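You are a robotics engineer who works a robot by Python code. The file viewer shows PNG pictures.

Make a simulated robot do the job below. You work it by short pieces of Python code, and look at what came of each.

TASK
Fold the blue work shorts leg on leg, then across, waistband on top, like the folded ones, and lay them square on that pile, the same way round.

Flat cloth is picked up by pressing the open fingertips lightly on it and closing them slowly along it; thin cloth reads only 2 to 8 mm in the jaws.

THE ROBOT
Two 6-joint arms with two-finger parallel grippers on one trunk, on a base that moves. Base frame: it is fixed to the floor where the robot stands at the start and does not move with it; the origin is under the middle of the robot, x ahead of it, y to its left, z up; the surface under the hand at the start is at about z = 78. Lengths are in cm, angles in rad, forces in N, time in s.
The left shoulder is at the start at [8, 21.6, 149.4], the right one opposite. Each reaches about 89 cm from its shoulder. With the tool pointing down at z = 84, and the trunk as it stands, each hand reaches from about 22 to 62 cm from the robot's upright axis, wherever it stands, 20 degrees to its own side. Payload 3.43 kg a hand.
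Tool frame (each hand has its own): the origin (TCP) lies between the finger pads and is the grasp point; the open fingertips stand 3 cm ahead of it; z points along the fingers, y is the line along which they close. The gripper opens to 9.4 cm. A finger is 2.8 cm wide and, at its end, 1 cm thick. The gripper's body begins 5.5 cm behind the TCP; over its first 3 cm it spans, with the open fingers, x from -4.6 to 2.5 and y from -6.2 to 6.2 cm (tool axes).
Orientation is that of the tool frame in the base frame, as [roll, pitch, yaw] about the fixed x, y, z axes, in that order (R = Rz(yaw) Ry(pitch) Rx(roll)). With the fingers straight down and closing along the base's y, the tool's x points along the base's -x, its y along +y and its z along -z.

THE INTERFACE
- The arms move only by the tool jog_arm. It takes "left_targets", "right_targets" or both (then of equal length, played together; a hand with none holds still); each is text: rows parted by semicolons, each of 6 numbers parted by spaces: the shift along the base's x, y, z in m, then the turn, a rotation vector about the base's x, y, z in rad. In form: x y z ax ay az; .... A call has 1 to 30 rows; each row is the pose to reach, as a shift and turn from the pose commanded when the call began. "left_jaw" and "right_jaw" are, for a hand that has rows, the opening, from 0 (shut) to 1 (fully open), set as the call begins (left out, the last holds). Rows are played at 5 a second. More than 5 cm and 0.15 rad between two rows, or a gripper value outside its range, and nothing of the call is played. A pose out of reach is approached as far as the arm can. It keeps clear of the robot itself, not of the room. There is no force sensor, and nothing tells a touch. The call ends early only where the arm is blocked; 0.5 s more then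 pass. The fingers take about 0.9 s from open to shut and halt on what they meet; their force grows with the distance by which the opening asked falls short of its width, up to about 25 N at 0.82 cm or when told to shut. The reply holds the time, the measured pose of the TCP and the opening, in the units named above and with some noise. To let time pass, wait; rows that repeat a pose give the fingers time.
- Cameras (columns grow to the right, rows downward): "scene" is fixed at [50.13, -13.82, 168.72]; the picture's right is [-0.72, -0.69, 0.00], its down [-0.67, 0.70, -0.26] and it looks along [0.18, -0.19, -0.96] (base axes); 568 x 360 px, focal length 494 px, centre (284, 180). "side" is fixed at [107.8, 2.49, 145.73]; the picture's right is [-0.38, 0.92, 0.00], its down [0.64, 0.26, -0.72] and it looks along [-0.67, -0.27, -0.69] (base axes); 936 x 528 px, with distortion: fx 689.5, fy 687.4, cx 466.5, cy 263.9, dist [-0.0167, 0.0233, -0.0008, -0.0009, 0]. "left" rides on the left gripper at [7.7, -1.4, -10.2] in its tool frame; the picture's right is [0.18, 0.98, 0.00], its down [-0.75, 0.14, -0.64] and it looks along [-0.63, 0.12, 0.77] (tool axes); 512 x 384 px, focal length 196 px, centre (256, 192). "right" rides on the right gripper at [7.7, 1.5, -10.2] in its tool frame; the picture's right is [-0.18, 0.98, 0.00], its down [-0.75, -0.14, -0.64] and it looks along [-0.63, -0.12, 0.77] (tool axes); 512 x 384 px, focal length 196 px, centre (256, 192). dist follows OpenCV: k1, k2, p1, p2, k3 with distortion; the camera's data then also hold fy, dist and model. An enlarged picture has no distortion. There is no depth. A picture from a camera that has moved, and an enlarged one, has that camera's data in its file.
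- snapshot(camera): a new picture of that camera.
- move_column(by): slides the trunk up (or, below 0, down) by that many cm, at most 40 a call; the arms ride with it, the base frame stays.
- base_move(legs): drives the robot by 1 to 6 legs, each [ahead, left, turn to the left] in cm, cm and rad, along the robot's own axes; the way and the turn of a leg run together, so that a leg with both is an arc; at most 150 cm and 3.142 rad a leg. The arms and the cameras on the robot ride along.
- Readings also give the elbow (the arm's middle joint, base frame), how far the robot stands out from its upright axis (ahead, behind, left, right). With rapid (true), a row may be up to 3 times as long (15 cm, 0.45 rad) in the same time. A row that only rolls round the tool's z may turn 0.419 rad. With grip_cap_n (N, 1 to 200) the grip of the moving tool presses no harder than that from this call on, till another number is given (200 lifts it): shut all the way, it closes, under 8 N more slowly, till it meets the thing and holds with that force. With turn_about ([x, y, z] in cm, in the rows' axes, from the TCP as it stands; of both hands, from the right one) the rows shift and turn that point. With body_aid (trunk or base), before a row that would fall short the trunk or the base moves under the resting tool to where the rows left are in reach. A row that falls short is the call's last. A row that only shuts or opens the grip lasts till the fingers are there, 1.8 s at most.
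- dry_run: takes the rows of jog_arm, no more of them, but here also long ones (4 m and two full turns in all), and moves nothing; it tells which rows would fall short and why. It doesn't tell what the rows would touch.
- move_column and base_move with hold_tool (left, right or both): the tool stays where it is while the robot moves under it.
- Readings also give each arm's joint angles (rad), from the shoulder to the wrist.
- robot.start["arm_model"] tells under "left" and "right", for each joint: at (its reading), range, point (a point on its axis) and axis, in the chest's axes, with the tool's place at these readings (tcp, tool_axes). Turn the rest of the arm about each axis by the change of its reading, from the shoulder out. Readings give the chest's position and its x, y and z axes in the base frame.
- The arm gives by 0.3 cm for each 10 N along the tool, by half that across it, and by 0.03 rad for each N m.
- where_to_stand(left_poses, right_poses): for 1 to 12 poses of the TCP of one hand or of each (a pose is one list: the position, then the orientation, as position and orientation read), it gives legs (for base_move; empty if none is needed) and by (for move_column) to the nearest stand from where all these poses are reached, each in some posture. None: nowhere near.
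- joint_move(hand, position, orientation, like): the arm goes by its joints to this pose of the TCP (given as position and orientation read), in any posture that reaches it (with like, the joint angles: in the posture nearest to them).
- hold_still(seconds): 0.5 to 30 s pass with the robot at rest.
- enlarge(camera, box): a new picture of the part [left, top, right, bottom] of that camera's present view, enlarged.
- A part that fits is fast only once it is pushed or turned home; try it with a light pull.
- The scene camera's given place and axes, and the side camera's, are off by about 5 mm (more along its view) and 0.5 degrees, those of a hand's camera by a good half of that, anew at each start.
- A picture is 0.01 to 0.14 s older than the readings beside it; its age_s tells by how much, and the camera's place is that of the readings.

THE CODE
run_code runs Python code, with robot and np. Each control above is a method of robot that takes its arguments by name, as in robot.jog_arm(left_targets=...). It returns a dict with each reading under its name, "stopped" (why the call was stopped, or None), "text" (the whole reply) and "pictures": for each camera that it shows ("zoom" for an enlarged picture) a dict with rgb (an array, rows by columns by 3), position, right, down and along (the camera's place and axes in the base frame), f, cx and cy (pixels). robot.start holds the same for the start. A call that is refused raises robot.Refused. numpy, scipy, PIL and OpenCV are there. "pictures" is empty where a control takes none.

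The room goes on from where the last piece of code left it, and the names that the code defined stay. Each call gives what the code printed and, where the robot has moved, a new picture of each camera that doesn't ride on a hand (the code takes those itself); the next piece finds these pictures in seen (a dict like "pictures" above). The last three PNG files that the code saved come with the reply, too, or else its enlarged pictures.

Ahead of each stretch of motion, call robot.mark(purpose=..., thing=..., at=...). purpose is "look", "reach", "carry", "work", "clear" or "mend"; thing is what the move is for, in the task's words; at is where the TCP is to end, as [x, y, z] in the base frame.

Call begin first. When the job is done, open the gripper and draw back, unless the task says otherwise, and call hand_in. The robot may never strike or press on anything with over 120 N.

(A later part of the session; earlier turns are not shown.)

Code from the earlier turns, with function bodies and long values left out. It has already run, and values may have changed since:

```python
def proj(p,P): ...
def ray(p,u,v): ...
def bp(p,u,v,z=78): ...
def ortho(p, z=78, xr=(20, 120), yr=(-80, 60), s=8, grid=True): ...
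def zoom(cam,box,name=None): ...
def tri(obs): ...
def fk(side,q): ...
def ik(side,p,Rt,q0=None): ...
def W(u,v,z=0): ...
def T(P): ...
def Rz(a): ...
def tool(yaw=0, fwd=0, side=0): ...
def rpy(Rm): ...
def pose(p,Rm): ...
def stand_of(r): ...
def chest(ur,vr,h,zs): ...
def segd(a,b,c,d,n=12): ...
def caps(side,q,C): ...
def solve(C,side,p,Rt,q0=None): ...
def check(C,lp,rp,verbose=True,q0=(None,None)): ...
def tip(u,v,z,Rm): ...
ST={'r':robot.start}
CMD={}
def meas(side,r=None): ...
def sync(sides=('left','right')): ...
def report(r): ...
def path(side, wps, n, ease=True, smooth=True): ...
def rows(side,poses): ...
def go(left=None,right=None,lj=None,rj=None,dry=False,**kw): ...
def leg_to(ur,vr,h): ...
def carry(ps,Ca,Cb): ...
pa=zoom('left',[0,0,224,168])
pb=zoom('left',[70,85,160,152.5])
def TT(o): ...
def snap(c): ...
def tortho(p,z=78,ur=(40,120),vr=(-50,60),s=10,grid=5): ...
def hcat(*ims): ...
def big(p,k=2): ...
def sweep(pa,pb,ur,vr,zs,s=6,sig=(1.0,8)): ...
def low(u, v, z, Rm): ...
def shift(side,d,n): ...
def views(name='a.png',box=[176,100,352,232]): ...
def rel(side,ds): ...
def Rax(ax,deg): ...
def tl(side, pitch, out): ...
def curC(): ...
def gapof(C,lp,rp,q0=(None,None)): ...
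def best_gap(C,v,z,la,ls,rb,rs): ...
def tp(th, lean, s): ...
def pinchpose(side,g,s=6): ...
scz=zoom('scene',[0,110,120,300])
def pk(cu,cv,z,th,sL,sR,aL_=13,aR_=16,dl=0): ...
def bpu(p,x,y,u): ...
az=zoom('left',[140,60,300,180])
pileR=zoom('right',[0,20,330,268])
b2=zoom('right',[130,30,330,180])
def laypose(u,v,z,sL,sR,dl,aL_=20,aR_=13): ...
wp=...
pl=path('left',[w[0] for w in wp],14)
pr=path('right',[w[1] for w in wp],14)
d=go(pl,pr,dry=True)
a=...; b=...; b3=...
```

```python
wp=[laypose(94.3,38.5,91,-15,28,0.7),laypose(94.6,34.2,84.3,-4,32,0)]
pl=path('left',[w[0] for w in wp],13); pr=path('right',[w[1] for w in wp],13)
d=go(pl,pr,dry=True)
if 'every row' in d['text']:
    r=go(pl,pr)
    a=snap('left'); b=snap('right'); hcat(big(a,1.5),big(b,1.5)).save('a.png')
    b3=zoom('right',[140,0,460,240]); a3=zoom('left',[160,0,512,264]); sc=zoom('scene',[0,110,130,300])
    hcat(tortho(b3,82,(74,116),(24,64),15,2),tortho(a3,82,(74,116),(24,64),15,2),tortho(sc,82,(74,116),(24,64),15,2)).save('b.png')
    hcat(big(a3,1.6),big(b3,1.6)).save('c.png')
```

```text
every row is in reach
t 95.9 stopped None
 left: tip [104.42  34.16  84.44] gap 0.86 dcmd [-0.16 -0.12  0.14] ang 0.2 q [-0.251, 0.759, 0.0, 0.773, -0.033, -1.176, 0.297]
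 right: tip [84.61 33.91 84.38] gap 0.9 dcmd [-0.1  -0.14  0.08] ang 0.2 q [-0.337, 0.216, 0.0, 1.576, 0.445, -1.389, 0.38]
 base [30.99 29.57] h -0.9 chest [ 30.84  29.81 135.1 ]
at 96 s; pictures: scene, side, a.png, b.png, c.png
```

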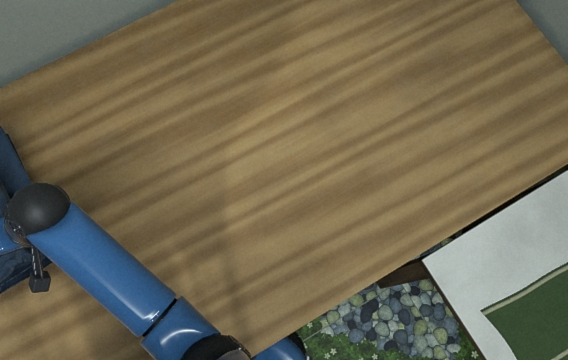

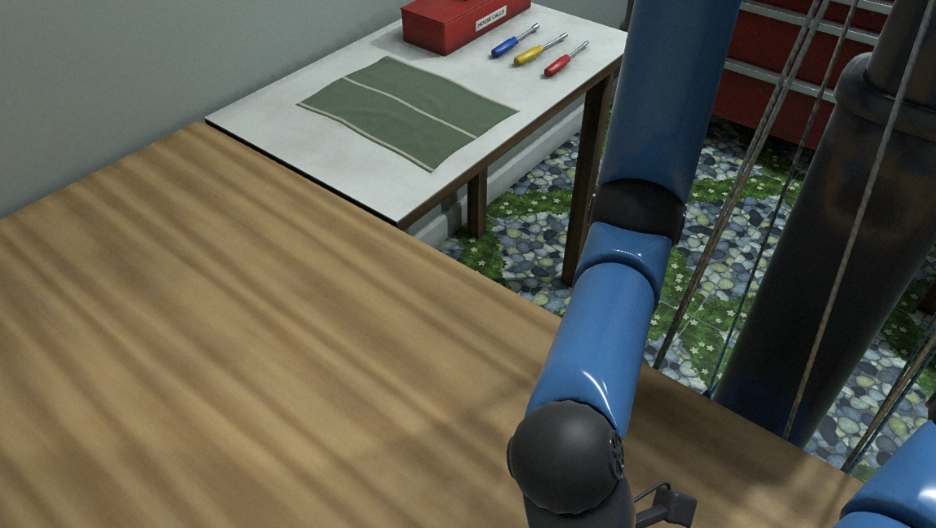

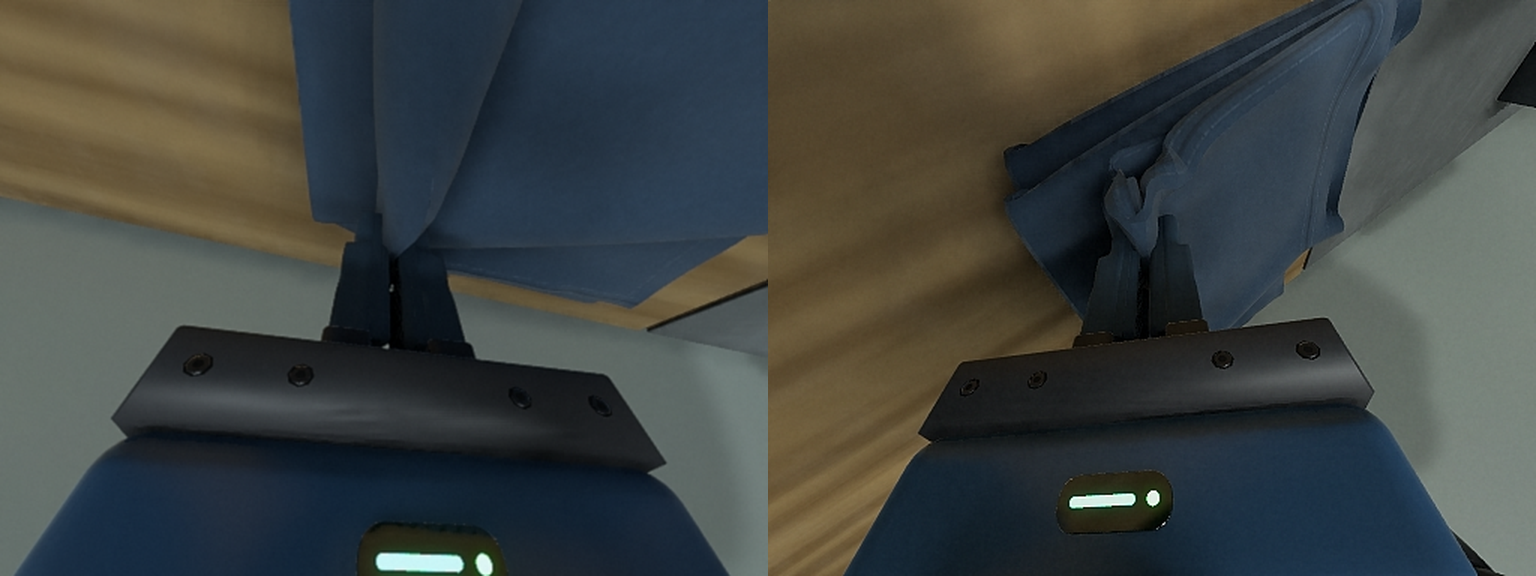

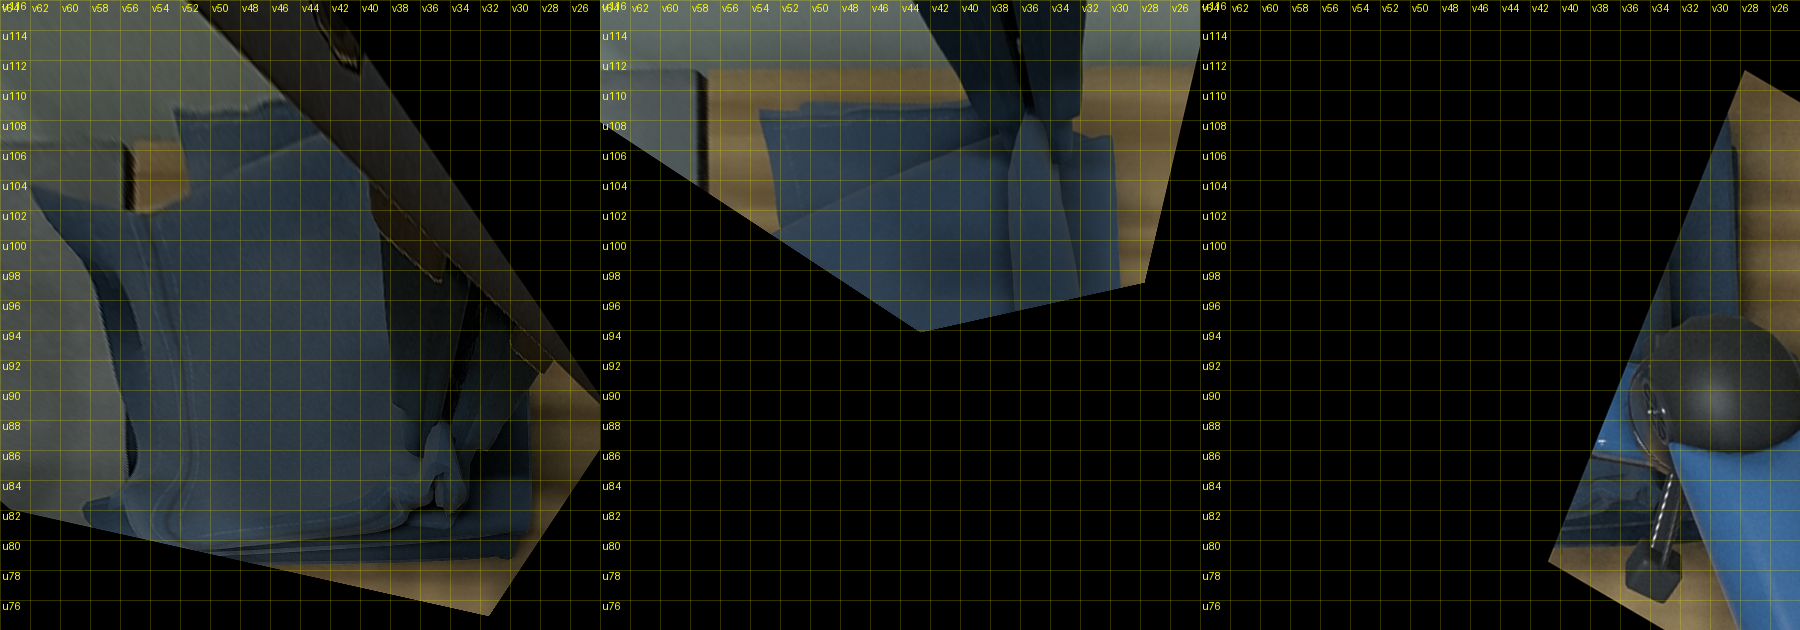

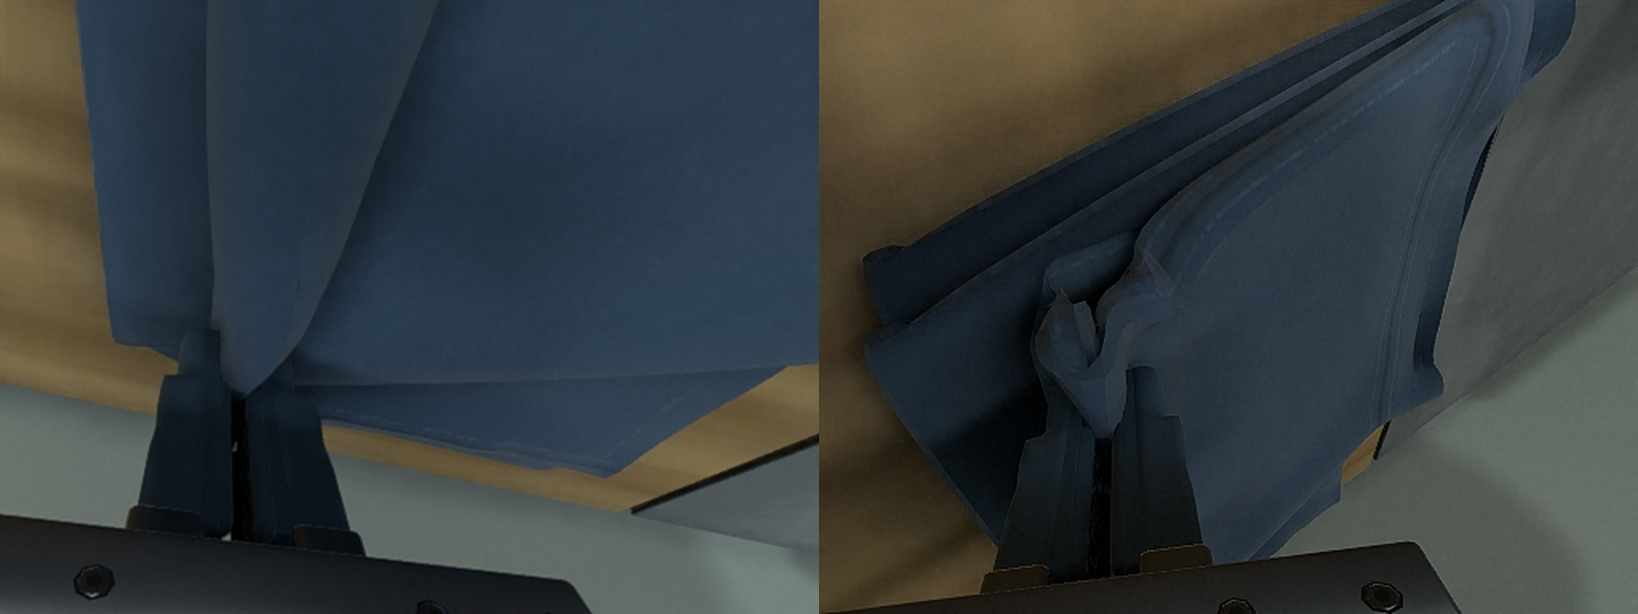

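```python
print('hem outer',TT([(a3,607/1.6,477/1.6),(b3,(1340-819)/1.6,500/1.6)]))
print('flap edge x hem', [T(bp(a3,785/1.6,367/1.6,zz)).tolist() for zz in (81.5,82,83)])
for n,(x,y) in dict(waisto=(1443,388),waistc=(1575,20),seamo=(1385,420),seamc=(1500,60)).items():
    print(n,[T(bp(b3,(x-819)/1.6,y/1.6,zz)).tolist() for zz in (82,83,84)])
print(T(b3['position']),T(a3['position']))
C=curC(); q=(np.array(ST['r']['left_joint angles']),np.array(ST['r']['right_joint angles']))
for sL,sR,aL_ in [(0,35,20),(10,40,22),(15,45,24),(20,45,26)]:
    check(C,*laypose(94.6,32.5,83.3,sL,sR,0,aL_),q0=q)
```

```text
hem outer (array([107.57,  51.89,  82.56]), [0.25, 0.25])
flap edge x hem [[101.12, 52.7, 81.5], [100.79, 51.93, 82.0], [100.12, 50.4, 83.0]]
waisto [[102.76, 61.62, 82.0], [100.46, 59.03, 83.0], [98.17, 56.43, 84.0]]
waistc [[81.53, 58.39, 82.0], [80.93, 56.06, 83.0], [80.33, 53.72, 84.0]]
seamo [[101.36, 54.87, 82.0], [99.18, 52.82, 83.0], [97.0, 50.76, 84.0]]
seamc [[81.56, 53.78, 82.0], [80.96, 51.81, 83.0], [80.36, 49.84, 84.0]]
[74.06 29.16 94.51] [92.68 33.3  94.17]
L err 0.0 m 0.55 q[-0.3   0.84  0.59 -0.12 -1.1   0.37] elz 114| R err 0.0 m 0.65 q[-0.28  0.19  1.55  0.52 -1.35  0.31] elz 100| gap 4.5
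L err 0.0 m 0.38 q[-0.36  0.92  0.41 -0.34 -1.05  0.49] elz 116| R err 0.0 m 0.69 q[-0.24  0.18  1.53  0.62 -1.32  0.26] elz 100| gap 3.8
L err 0.0 m 0.18 q[-0.39  1.    0.22 -0.48 -0.97  0.59] elz 119| R err 0.0 m 0.72 q[-0.21  0.17  1.49  0.73 -1.29  0.2 ] elz 100| gap 3.5
L err 0.4 m 0.18 q[-0.42  0.98  0.22 -0.59 -0.98  0.65] elz 118| R err 0.0 m 0.72 q[-0.21  0.17  1.49  0.73 -1.29  0.2 ] elz 100| gap 2.7
at 96 s; pictures: none, as the robot has not moved
```

```python
pl=path('left',[tip(104.5,32.4,83.5,tp(-89.3,23,9))],6); pr=path('right',[tip(84.7,32.8,83.5,tp(-89.3,13,38))],6)
d=go(pl,pr,dry=True)
ok='every row' in d['text']
if ok:
    r=go(pl,pr)
    b3=zoom('right',[140,0,460,240]); a3=zoom('left',[160,0,512,264])
    hcat(big(a3,1.6),big(b3,1.6)).save('c.png')
    hcat(tortho(b3,83,(74,116),(24,64),15,2),tortho(a3,82,(74,116),(24,64),15,2)).save('b.png')
```

```text
every row is in reach
t 97.5 stopped None
 left: tip [104.35  32.29  83.72] gap 0.86 dcmd [-0.17 -0.07  0.21] ang 0.2 q [-0.367, 0.85, 0.0, 0.555, -0.326, -1.101, 0.469]
 right: tip [84.61 32.71 83.78] gap 0.9 dcmd [-0.12 -0.07  0.27] ang 0.3 q [-0.262, 0.187, 0.0, 1.55, 0.581, -1.34, 0.291]
 base [30.99 29.57] h -0.9 chest [ 30.81  29.83 135.1 ]
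at 97 s; pictures: scene, side, c.png, b.png
```

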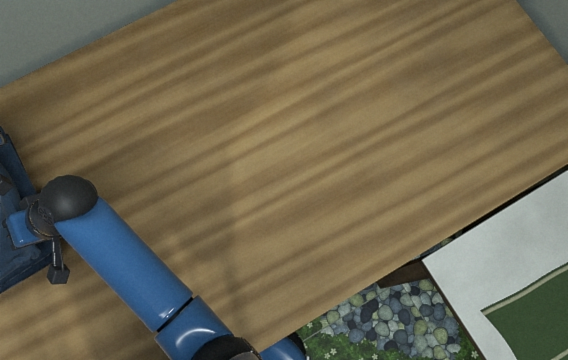

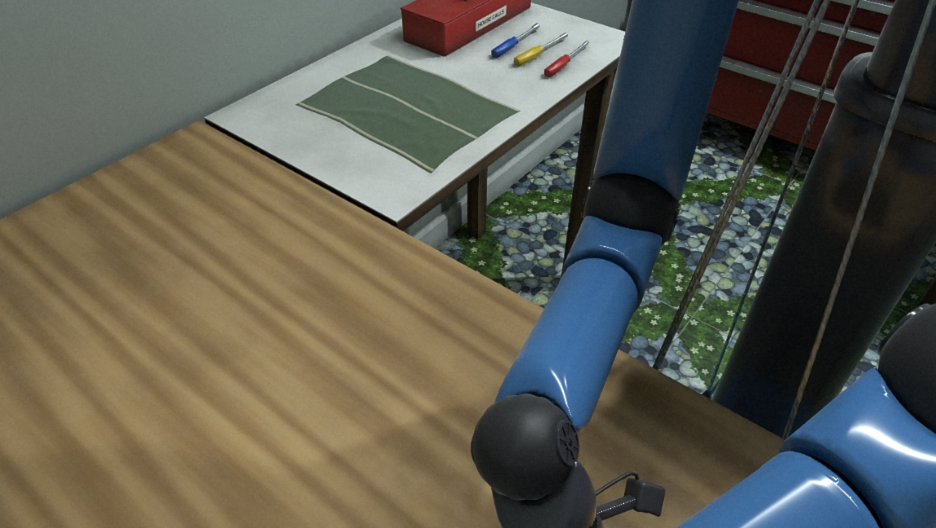

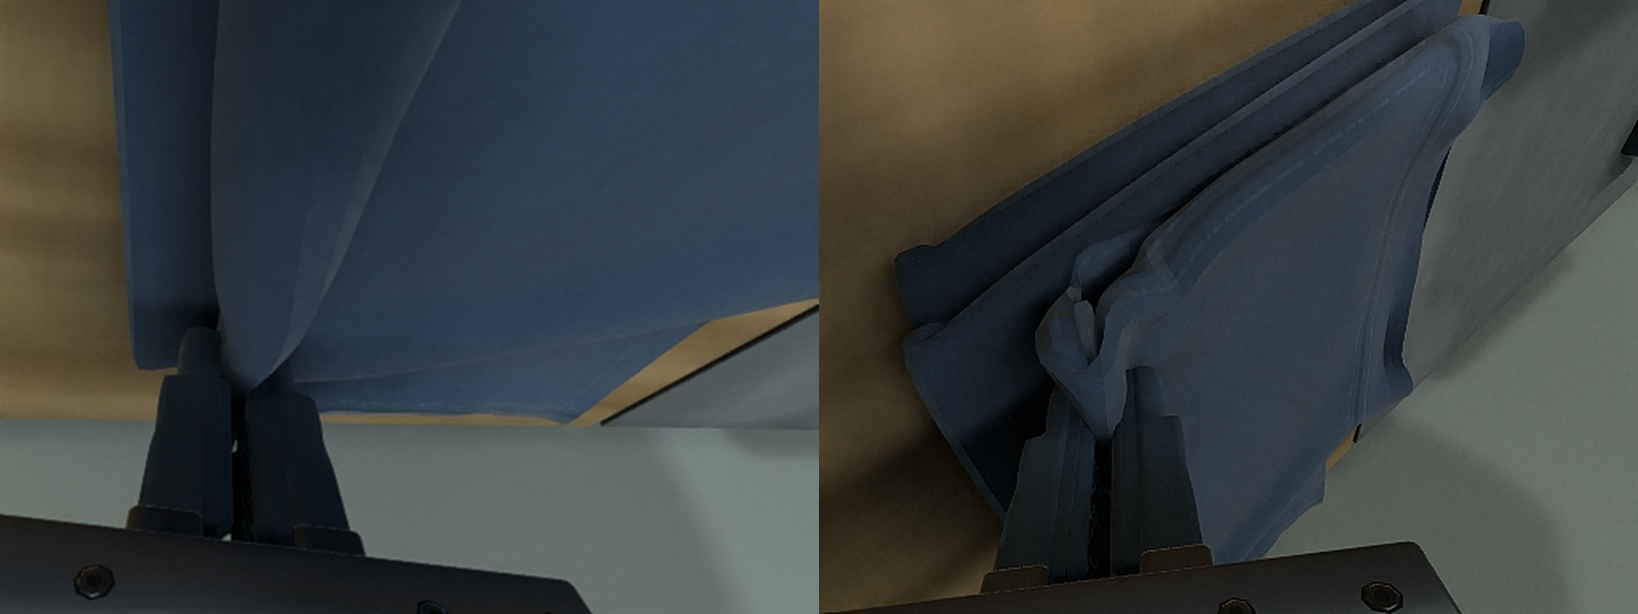

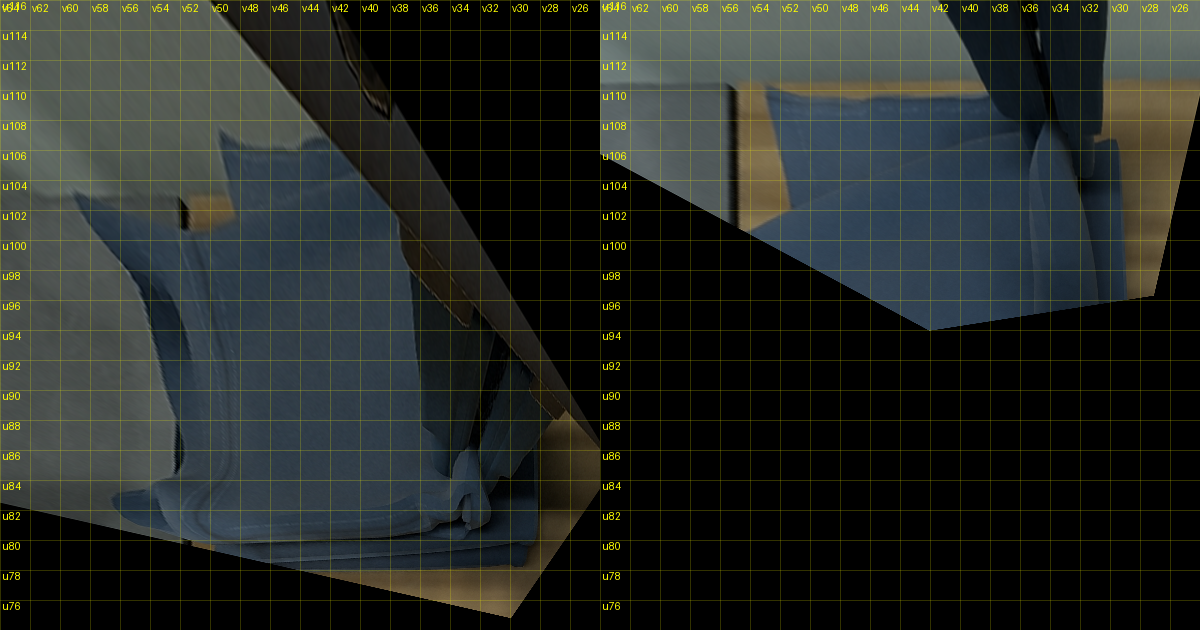

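```python
r=go(rel('left',[(-0.15,0,0),(-0.3,0,0)]),rel('right',[(-0.15,-0.35,0),(-0.3,-0.7,0)]))
dsl=[(0,-0.1,0),(-0.1,-0.5,0.1),(-0.2,-1.1,0.3),(-0.3,-1.8,0.6),(-0.4,-2.5,1.1)]
dsr=[(0,-0.1,0.1),(0,-0.5,0.4),(0,-1.1,0.7),(0,-1.8,1.0),(0,-2.5,1.4)]
pl=rel('left',dsl); pr=rel('right',dsr)
d=go(pl,pr,dry=True)
if 'every row' in d['text']:
    robot.mark(purpose="clear",thing="folded blue work shorts: let go on the pile",at=[float(x) for x in pl[-1][0]])
    r=go(pl,pr,lj=4.8,rj=4.8)
    b3=zoom('right',[140,0,460,240]); a3=zoom('left',[160,0,512,264])
    hcat(big(a3,1.6),big(b3,1.6)).save('c.png')
    hcat(tortho(b3,82.5,(74,116),(24,64),15,2),tortho(a3,82.5,(74,116),(24,64),15,2)).save('b.png')
```

```text
t 98.4 stopped None
 left: tip [104.06  32.25  83.64] gap 0.84 dcmd [-0.18 -0.1   0.14] ang 0.1 q [-0.368, 0.827, 0.0, 0.597, -0.321, -1.121, 0.459]
 right: tip [84.34 31.98 83.7 ] gap 0.9 dcmd [-0.1 -0.1  0.2] ang 0.2 q [-0.25, 0.173, 0.0, 1.566, 0.583, -1.351, 0.283]
 base [30.99 29.57] h -0.9 chest [ 30.83  29.81 135.09]
every row is in reach
t 99.9 stopped None
 left: tip [103.7   29.71  84.73] gap 4.84 dcmd [-0.15 -0.16  0.12] ang 0.2 q [-0.408, 0.855, 0.0, 0.578, -0.333, -1.141, 0.499]
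 right: tip [84.3  29.41 85.  ] gap 4.82 dcmd [-0.15 -0.16  0.1 ] ang 0.2 q [-0.188, 0.161, 0.0, 1.623, 0.6, -1.421, 0.258]
 base [30.99 29.57] h -0.9 chest [ 30.86  29.8  135.09]
at 100 s; pictures: scene, side, c.png, b.png
```

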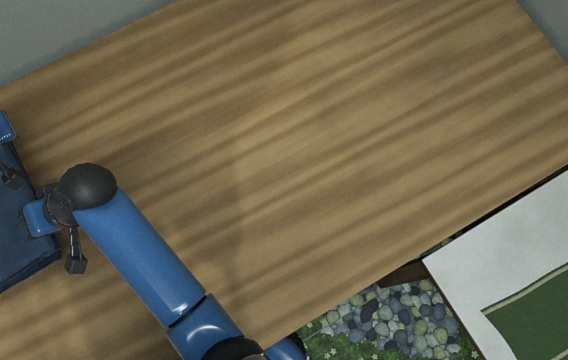

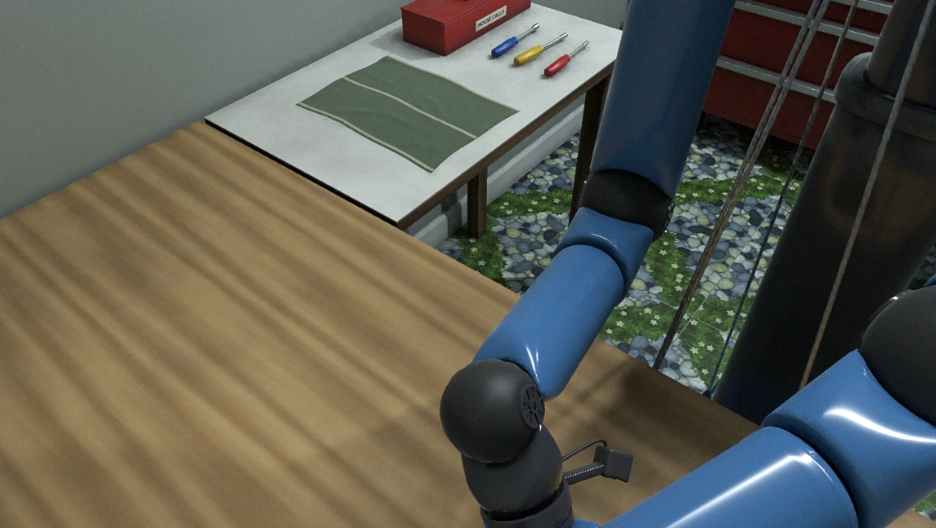

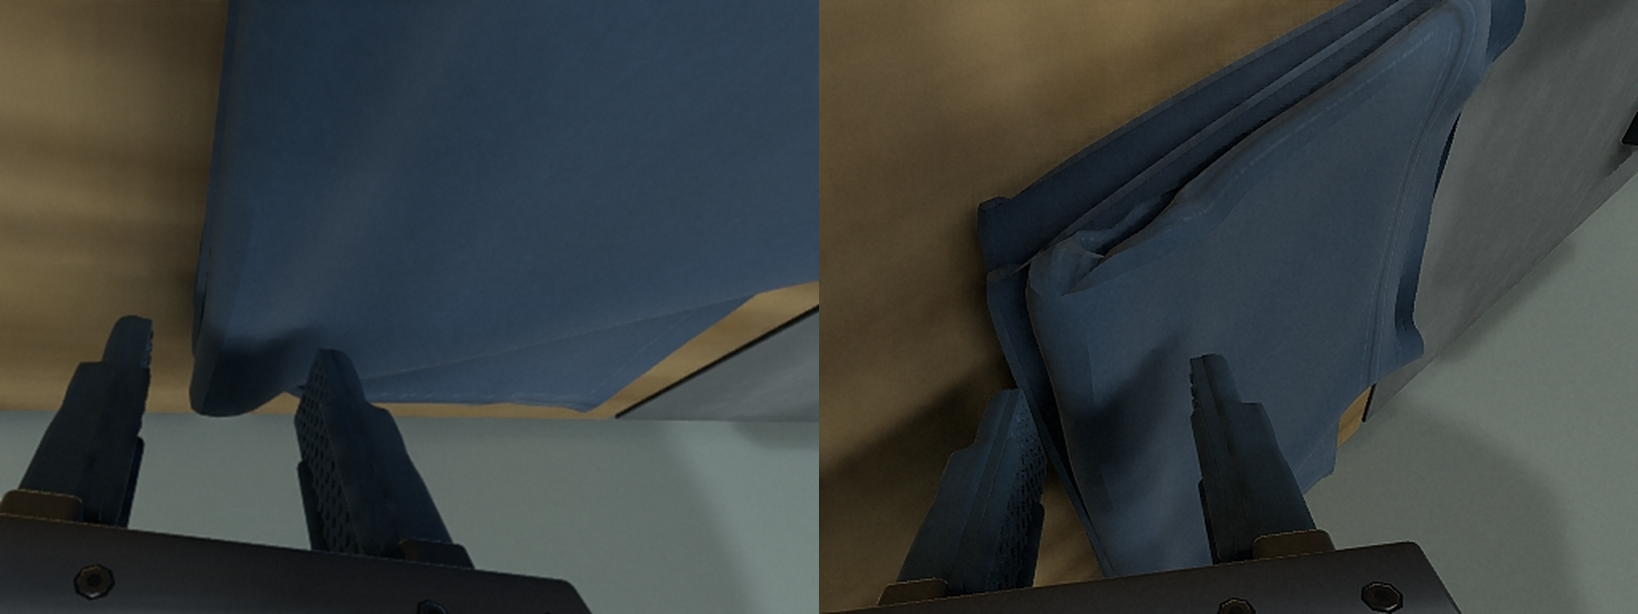

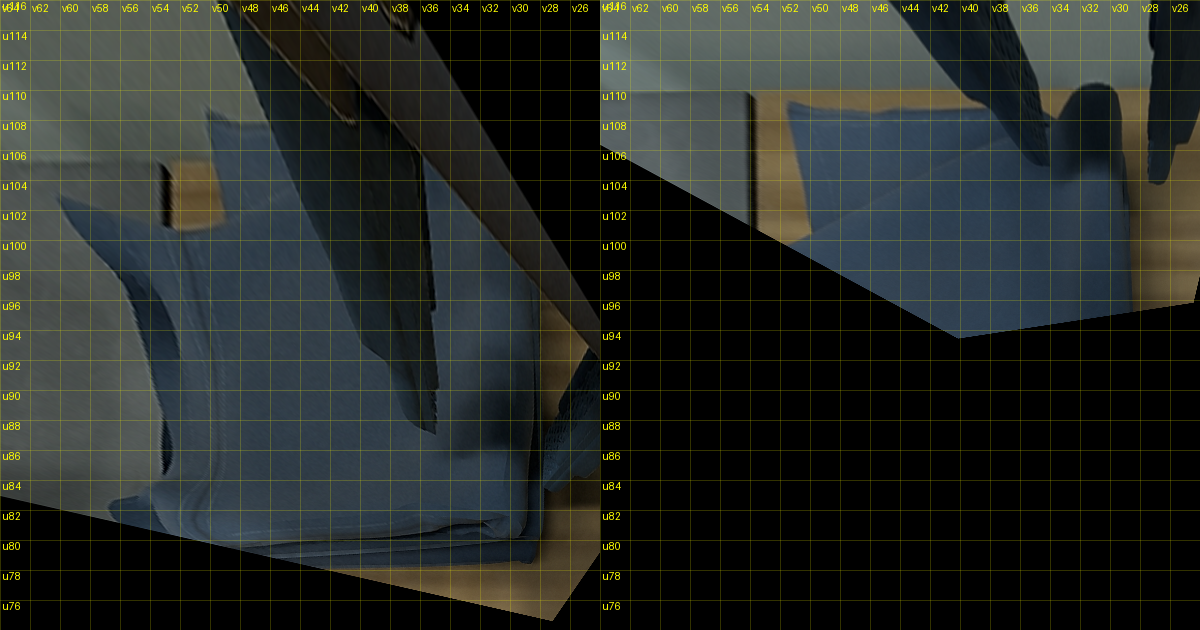

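```python
C=curC(); q=(np.array(ST['r']['left_joint angles']),np.array(ST['r']['right_joint angles']))
eL=tip(90,44,103,tool(0,24,0)); eR=tip(78,22,100,tool(10,14,28))
check(C,eL,eR,q0=q)
pl=path('left',[(CMD['left'][0]+W(-2,0,5),CMD['left'][1]),eL],12); pr=path('right',[(CMD['right'][0]+W(-1,-3.5,4),CMD['right'][1]),eR],12)
d=go(pl,pr,dry=True)
if 'every row' in d['text']:
    robot.mark(purpose="clear",thing="hands clear of the pile",at=[float(x) for x in eL[0]])
    r=go(pl[:2],pr[:2]) if False else None
    r=go(pl,pr,lj=7.0,rj=7.0)
    a=snap('left'); b=snap('right'); hcat(big(a,1.5),big(b,1.5)).save('a.png')
    a4=zoom('left',[100,0,420,240]); b4=zoom('right',[130,0,450,240]); sc=zoom('scene',[0,110,130,300])
    hcat(big(a4,1.6),big(b4,1.6)).save('c.png')
    hcat(tortho(b4,82.3,(74,116),(24,64),15,2),tortho(a4,82.3,(74,116),(24,64),15,2),tortho(sc,82.3,(74,116),(24,64),15,2)).save('b.png')
```

```text
L err 0.0 m 0.01 q[-0.16  0.41  2.   -0.08 -1.99  0.13] elz 103| R err 0.9 m 0.00 q[-0.08  0.17  2.17  0.57 -2.01  0.29] elz 100| gap 15.4
right hand would fall short: row 12 (row 12: joint 5 at its end (1 is at the shoulder); short by 1.3 cm and 0.017 rad; the last pose is in reach with the trunk moved by 5.0 cm; with body_aid the robot looks for a place from which the rows are in reach)
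at 100 s; pictures: scene, side
```

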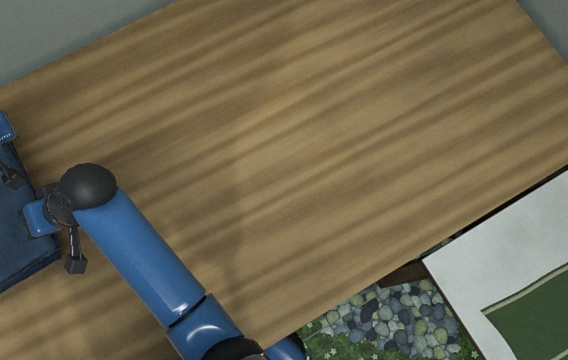

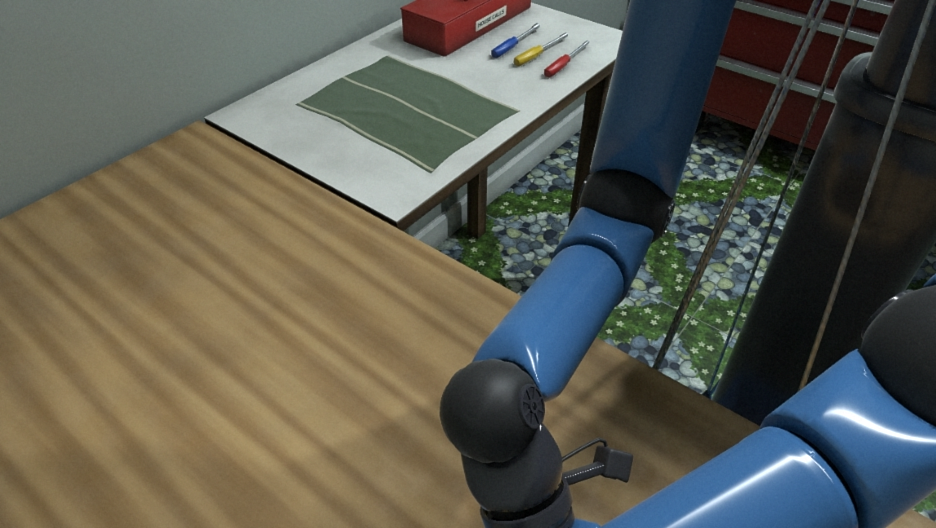

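```python
eL=tip(90,44,103,tool(0,26,0)); eR=tip(79,23,99.5,tool(10,18,28))
pl=path('left',[(CMD['left'][0]+W(-2,0,5),CMD['left'][1]),eL],12); pr=path('right',[(CMD['right'][0]+W(-1,-3.5,4),CMD['right'][1]),eR],12)
d=go(pl,pr,dry=True)
if 'every row' in d['text']:
    robot.mark(purpose="clear",thing="hands clear of the pile",at=[float(x) for x in eL[0]])
    r=go(pl,pr,lj=9.4,rj=9.4)
    a=snap('left'); b=snap('right'); hcat(big(a,1.5),big(b,1.5)).save('a.png')
    a4=zoom('left',[100,0,420,240]); b4=zoom('right',[130,0,450,240]); sc=zoom('scene',[0,110,130,300])
    hcat(big(a4,1.6),big(b4,1.6)).save('c.png')
    hcat(tortho(b4,82.3,(74,116),(24,64),15,2),tortho(a4,82.3,(74,116),(24,64),15,2),tortho(sc,82.3,(74,116),(24,64),15,2)).save('b.png')
```

```text
every row is in reach
t 102.7 stopped None
 left: tip [ 89.86  43.9  103.15] gap 9.39 dcmd [-0.17 -0.06  0.14] ang 0.3 q [-0.168, 0.387, 0.0, 2.028, -0.091, -1.962, 0.129]
 right: tip [78.9  22.92 99.63] gap 9.37 dcmd [-0.13 -0.05  0.12] ang 0.2 q [-0.106, 0.168, 0.0, 2.169, 0.536, -1.965, 0.3]
 base [30.99 29.57] h -0.9 chest [ 30.83  29.85 135.1 ]
at 103 s; pictures: scene, side, a.png, c.png, b.png
```

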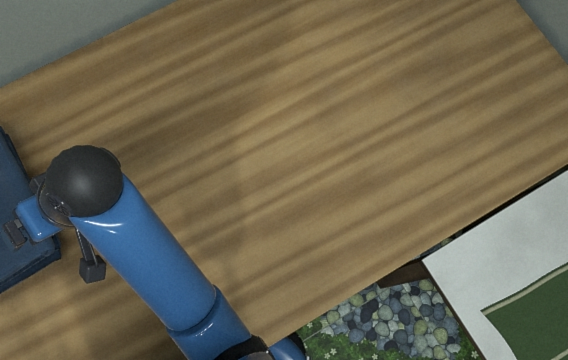

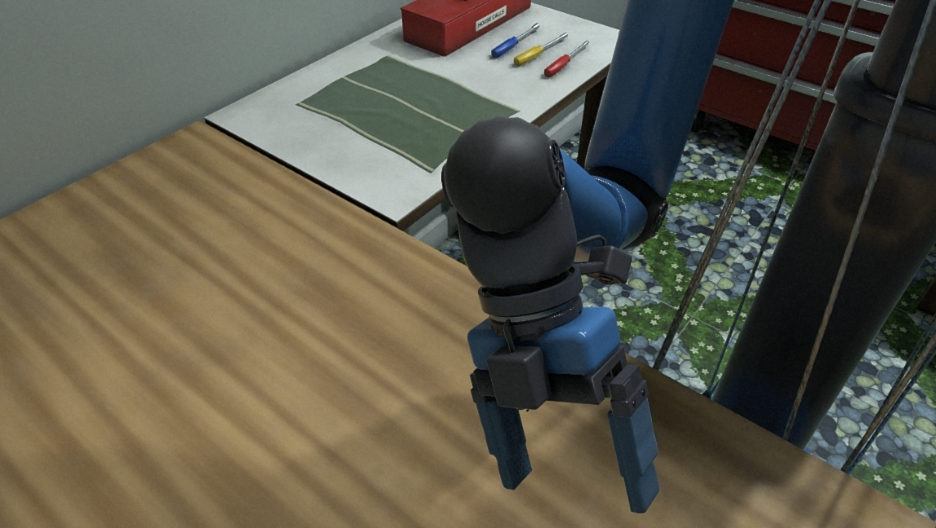

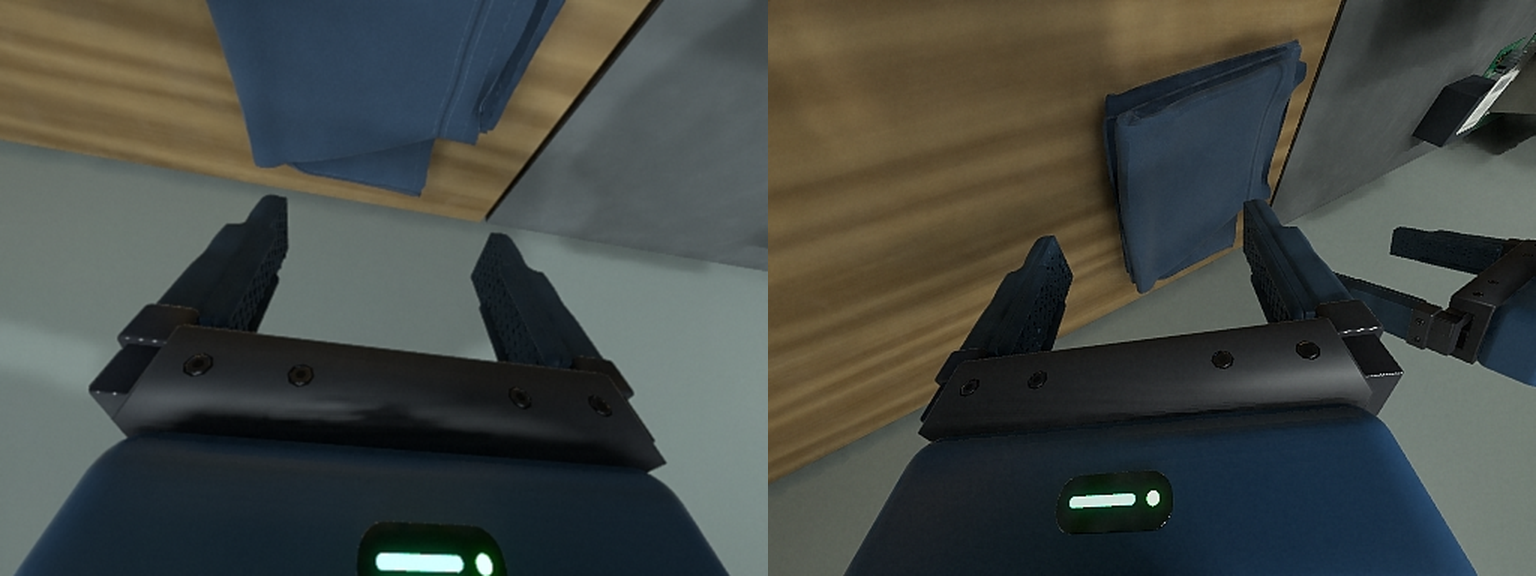

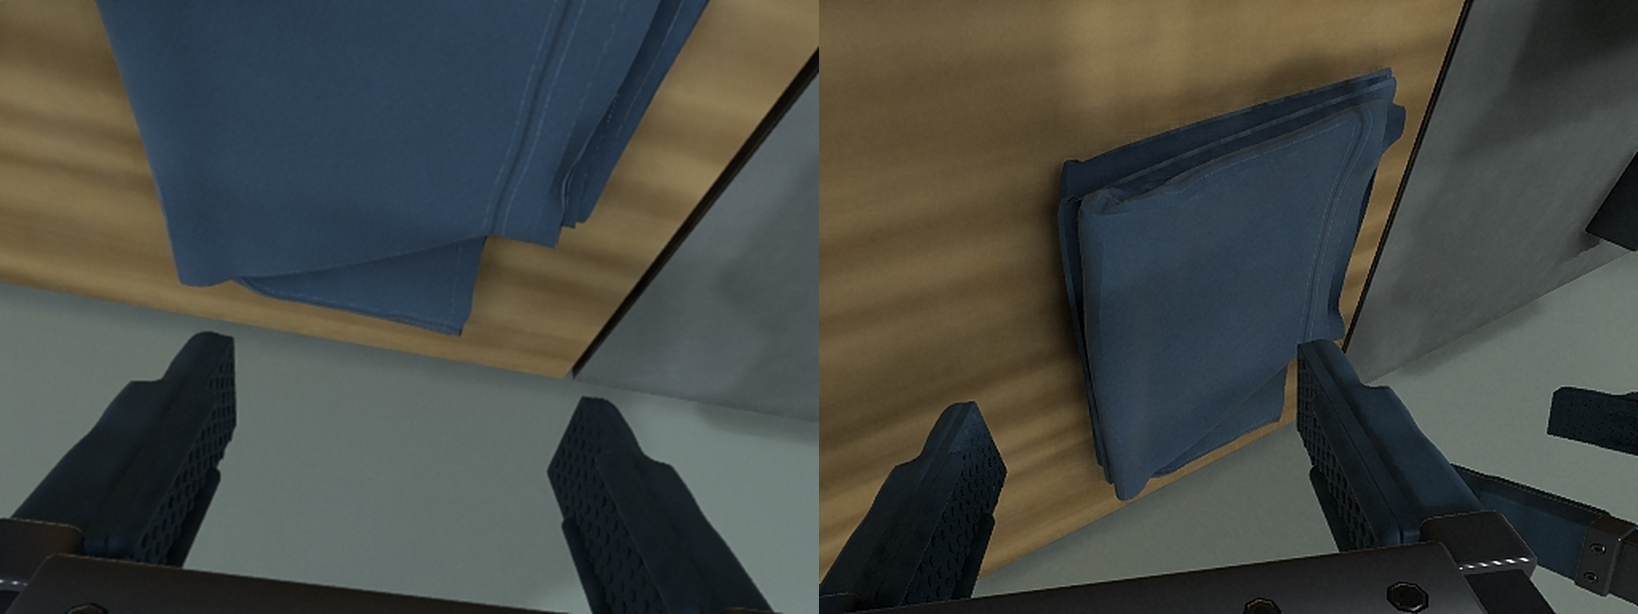

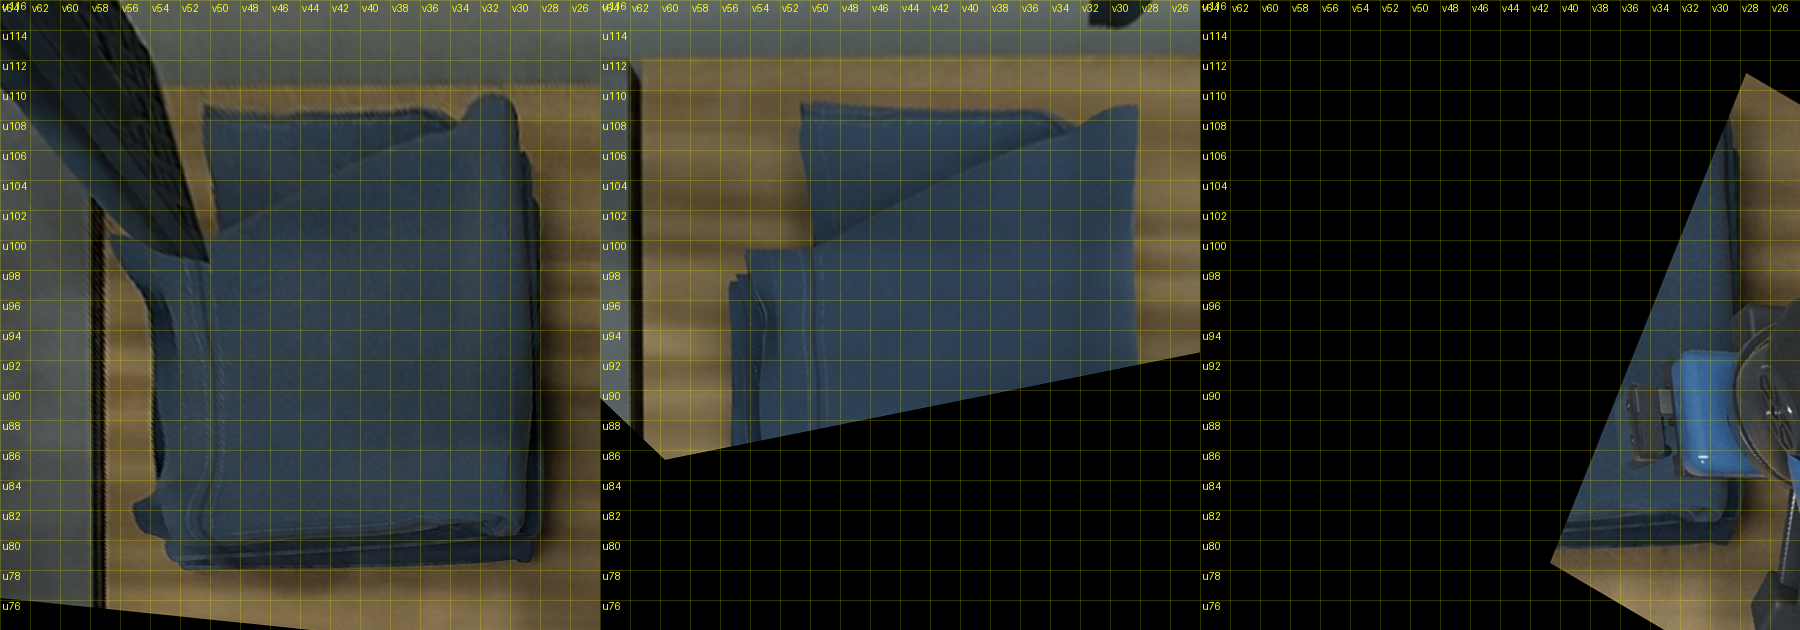

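```python
print('fold far',TT([(a4,190/1.6,286/1.6),(b4,(1127-819)/1.6,499/1.6)]))
print('hem outer',TT([(a4,460/1.6,335/1.6),(b4,(1281-819)/1.6,421/1.6)]))
print('waist outer',TT([(a4,556/1.6,247/1.6),(b4,(1344-819)/1.6,337/1.6)]))
print('waist near',TT([(b3,(1524-819)/1.6,20/1.6),(b4,(1404-819)/1.6,125/1.6)]))
print('fold near',TT([(b3,(1031-819)/1.6,265/1.6),(b4,(1083-819)/1.6,200/1.6)]))
b5=zoom('right',[210,10,380,205]); big(b5,2.4).save('a.png')
a5=zoom('left',[230,0,400,140]); big(a5,2).save('b.png')
hcat(tortho(scz,79,(74,116),(24,44),20,2),tortho(sc,79,(74,116),(24,44),20,2)).save('c.png')
```

```text
fold far (array([106.84,  29.74,  84.11]), [0.13, 0.13])
hem outer (array([108.88,  50.54,  82.4 ]), [0.02, 0.02])
waist outer (array([97.6 , 53.5 , 84.49]), [0.01, 0.01])
waist near (array([80.9 , 52.75, 83.93]), [0.06, 0.06])
fold near (array([80.99, 30.  , 81.21]), [0.03, 0.03])
at 103 s; pictures: a.png, b.png, c.png
```

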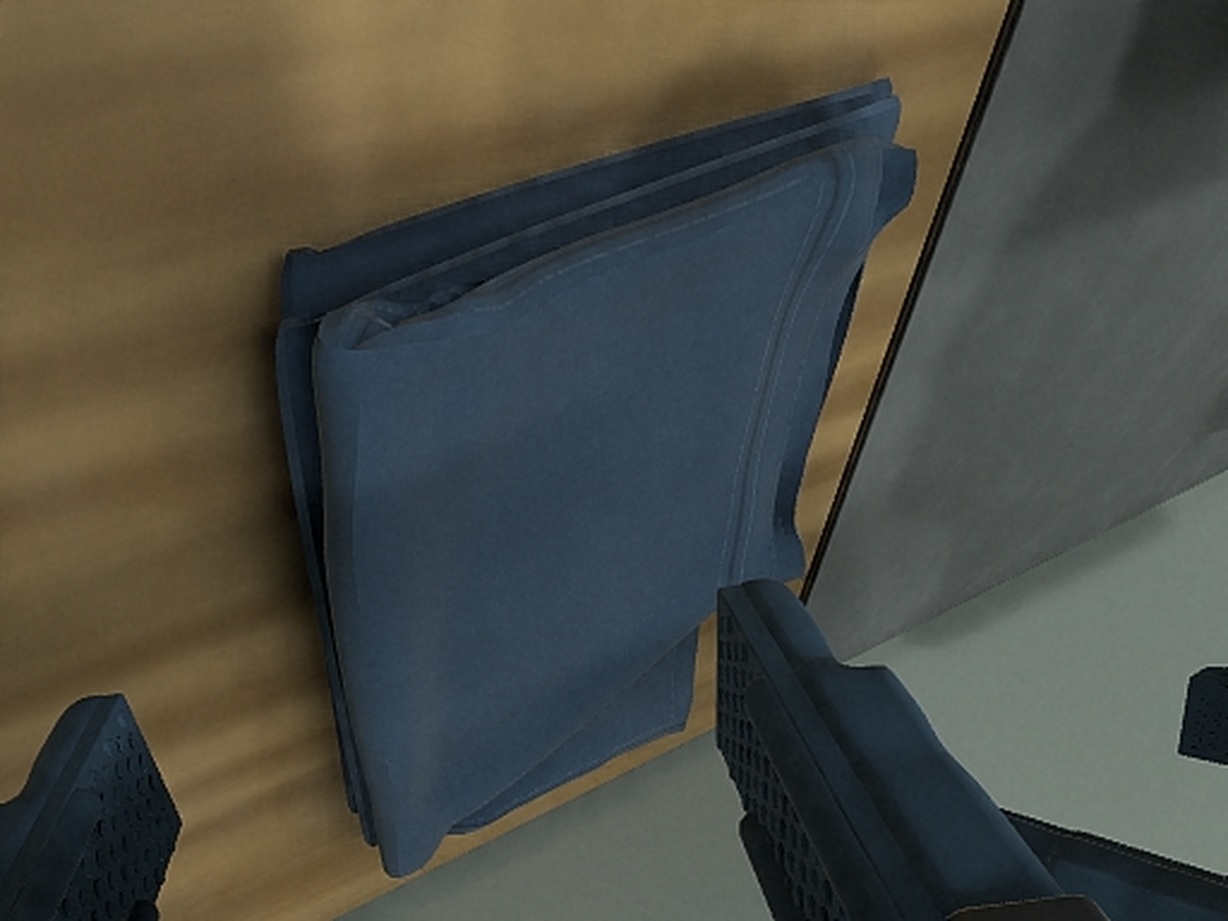

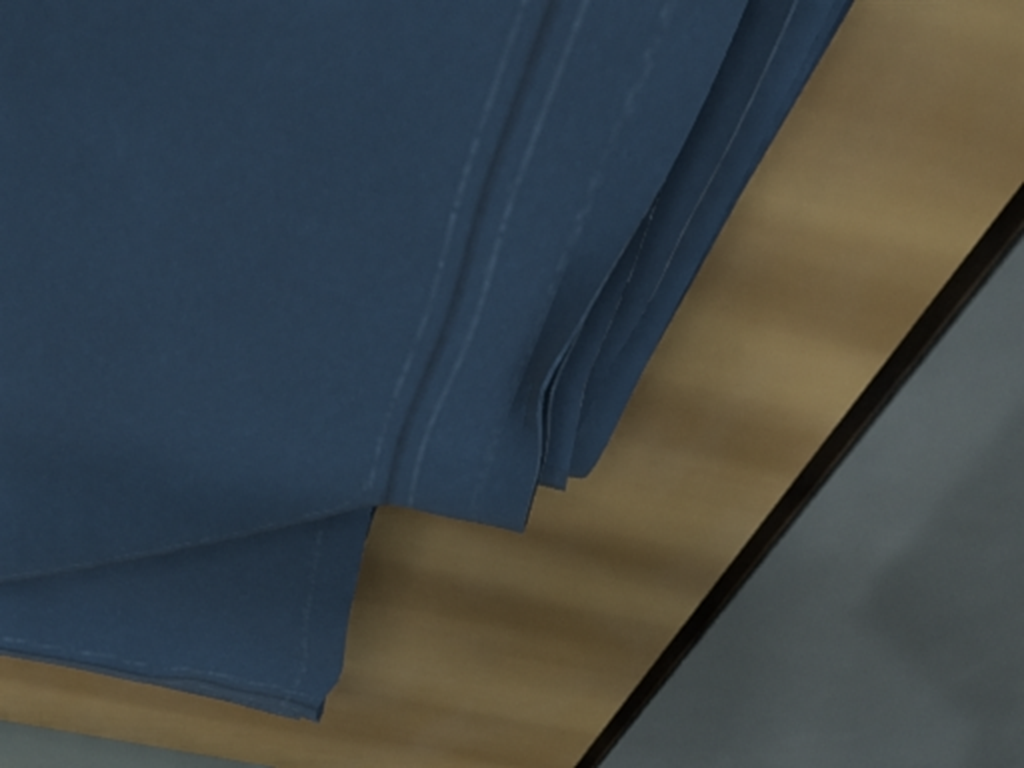

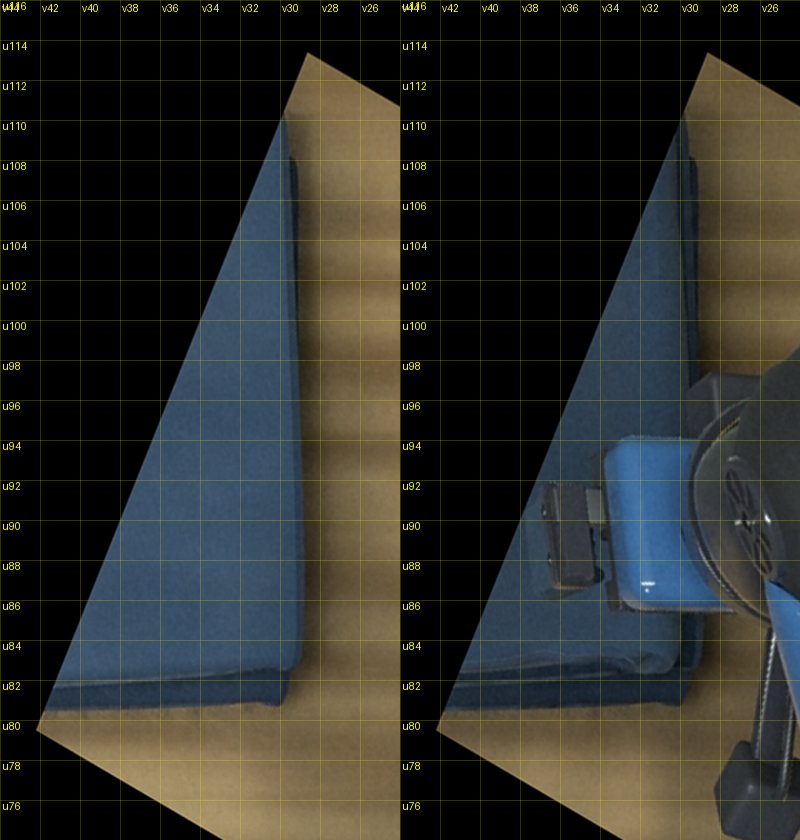

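Request:
hand_in()

```text
Handed in.
```

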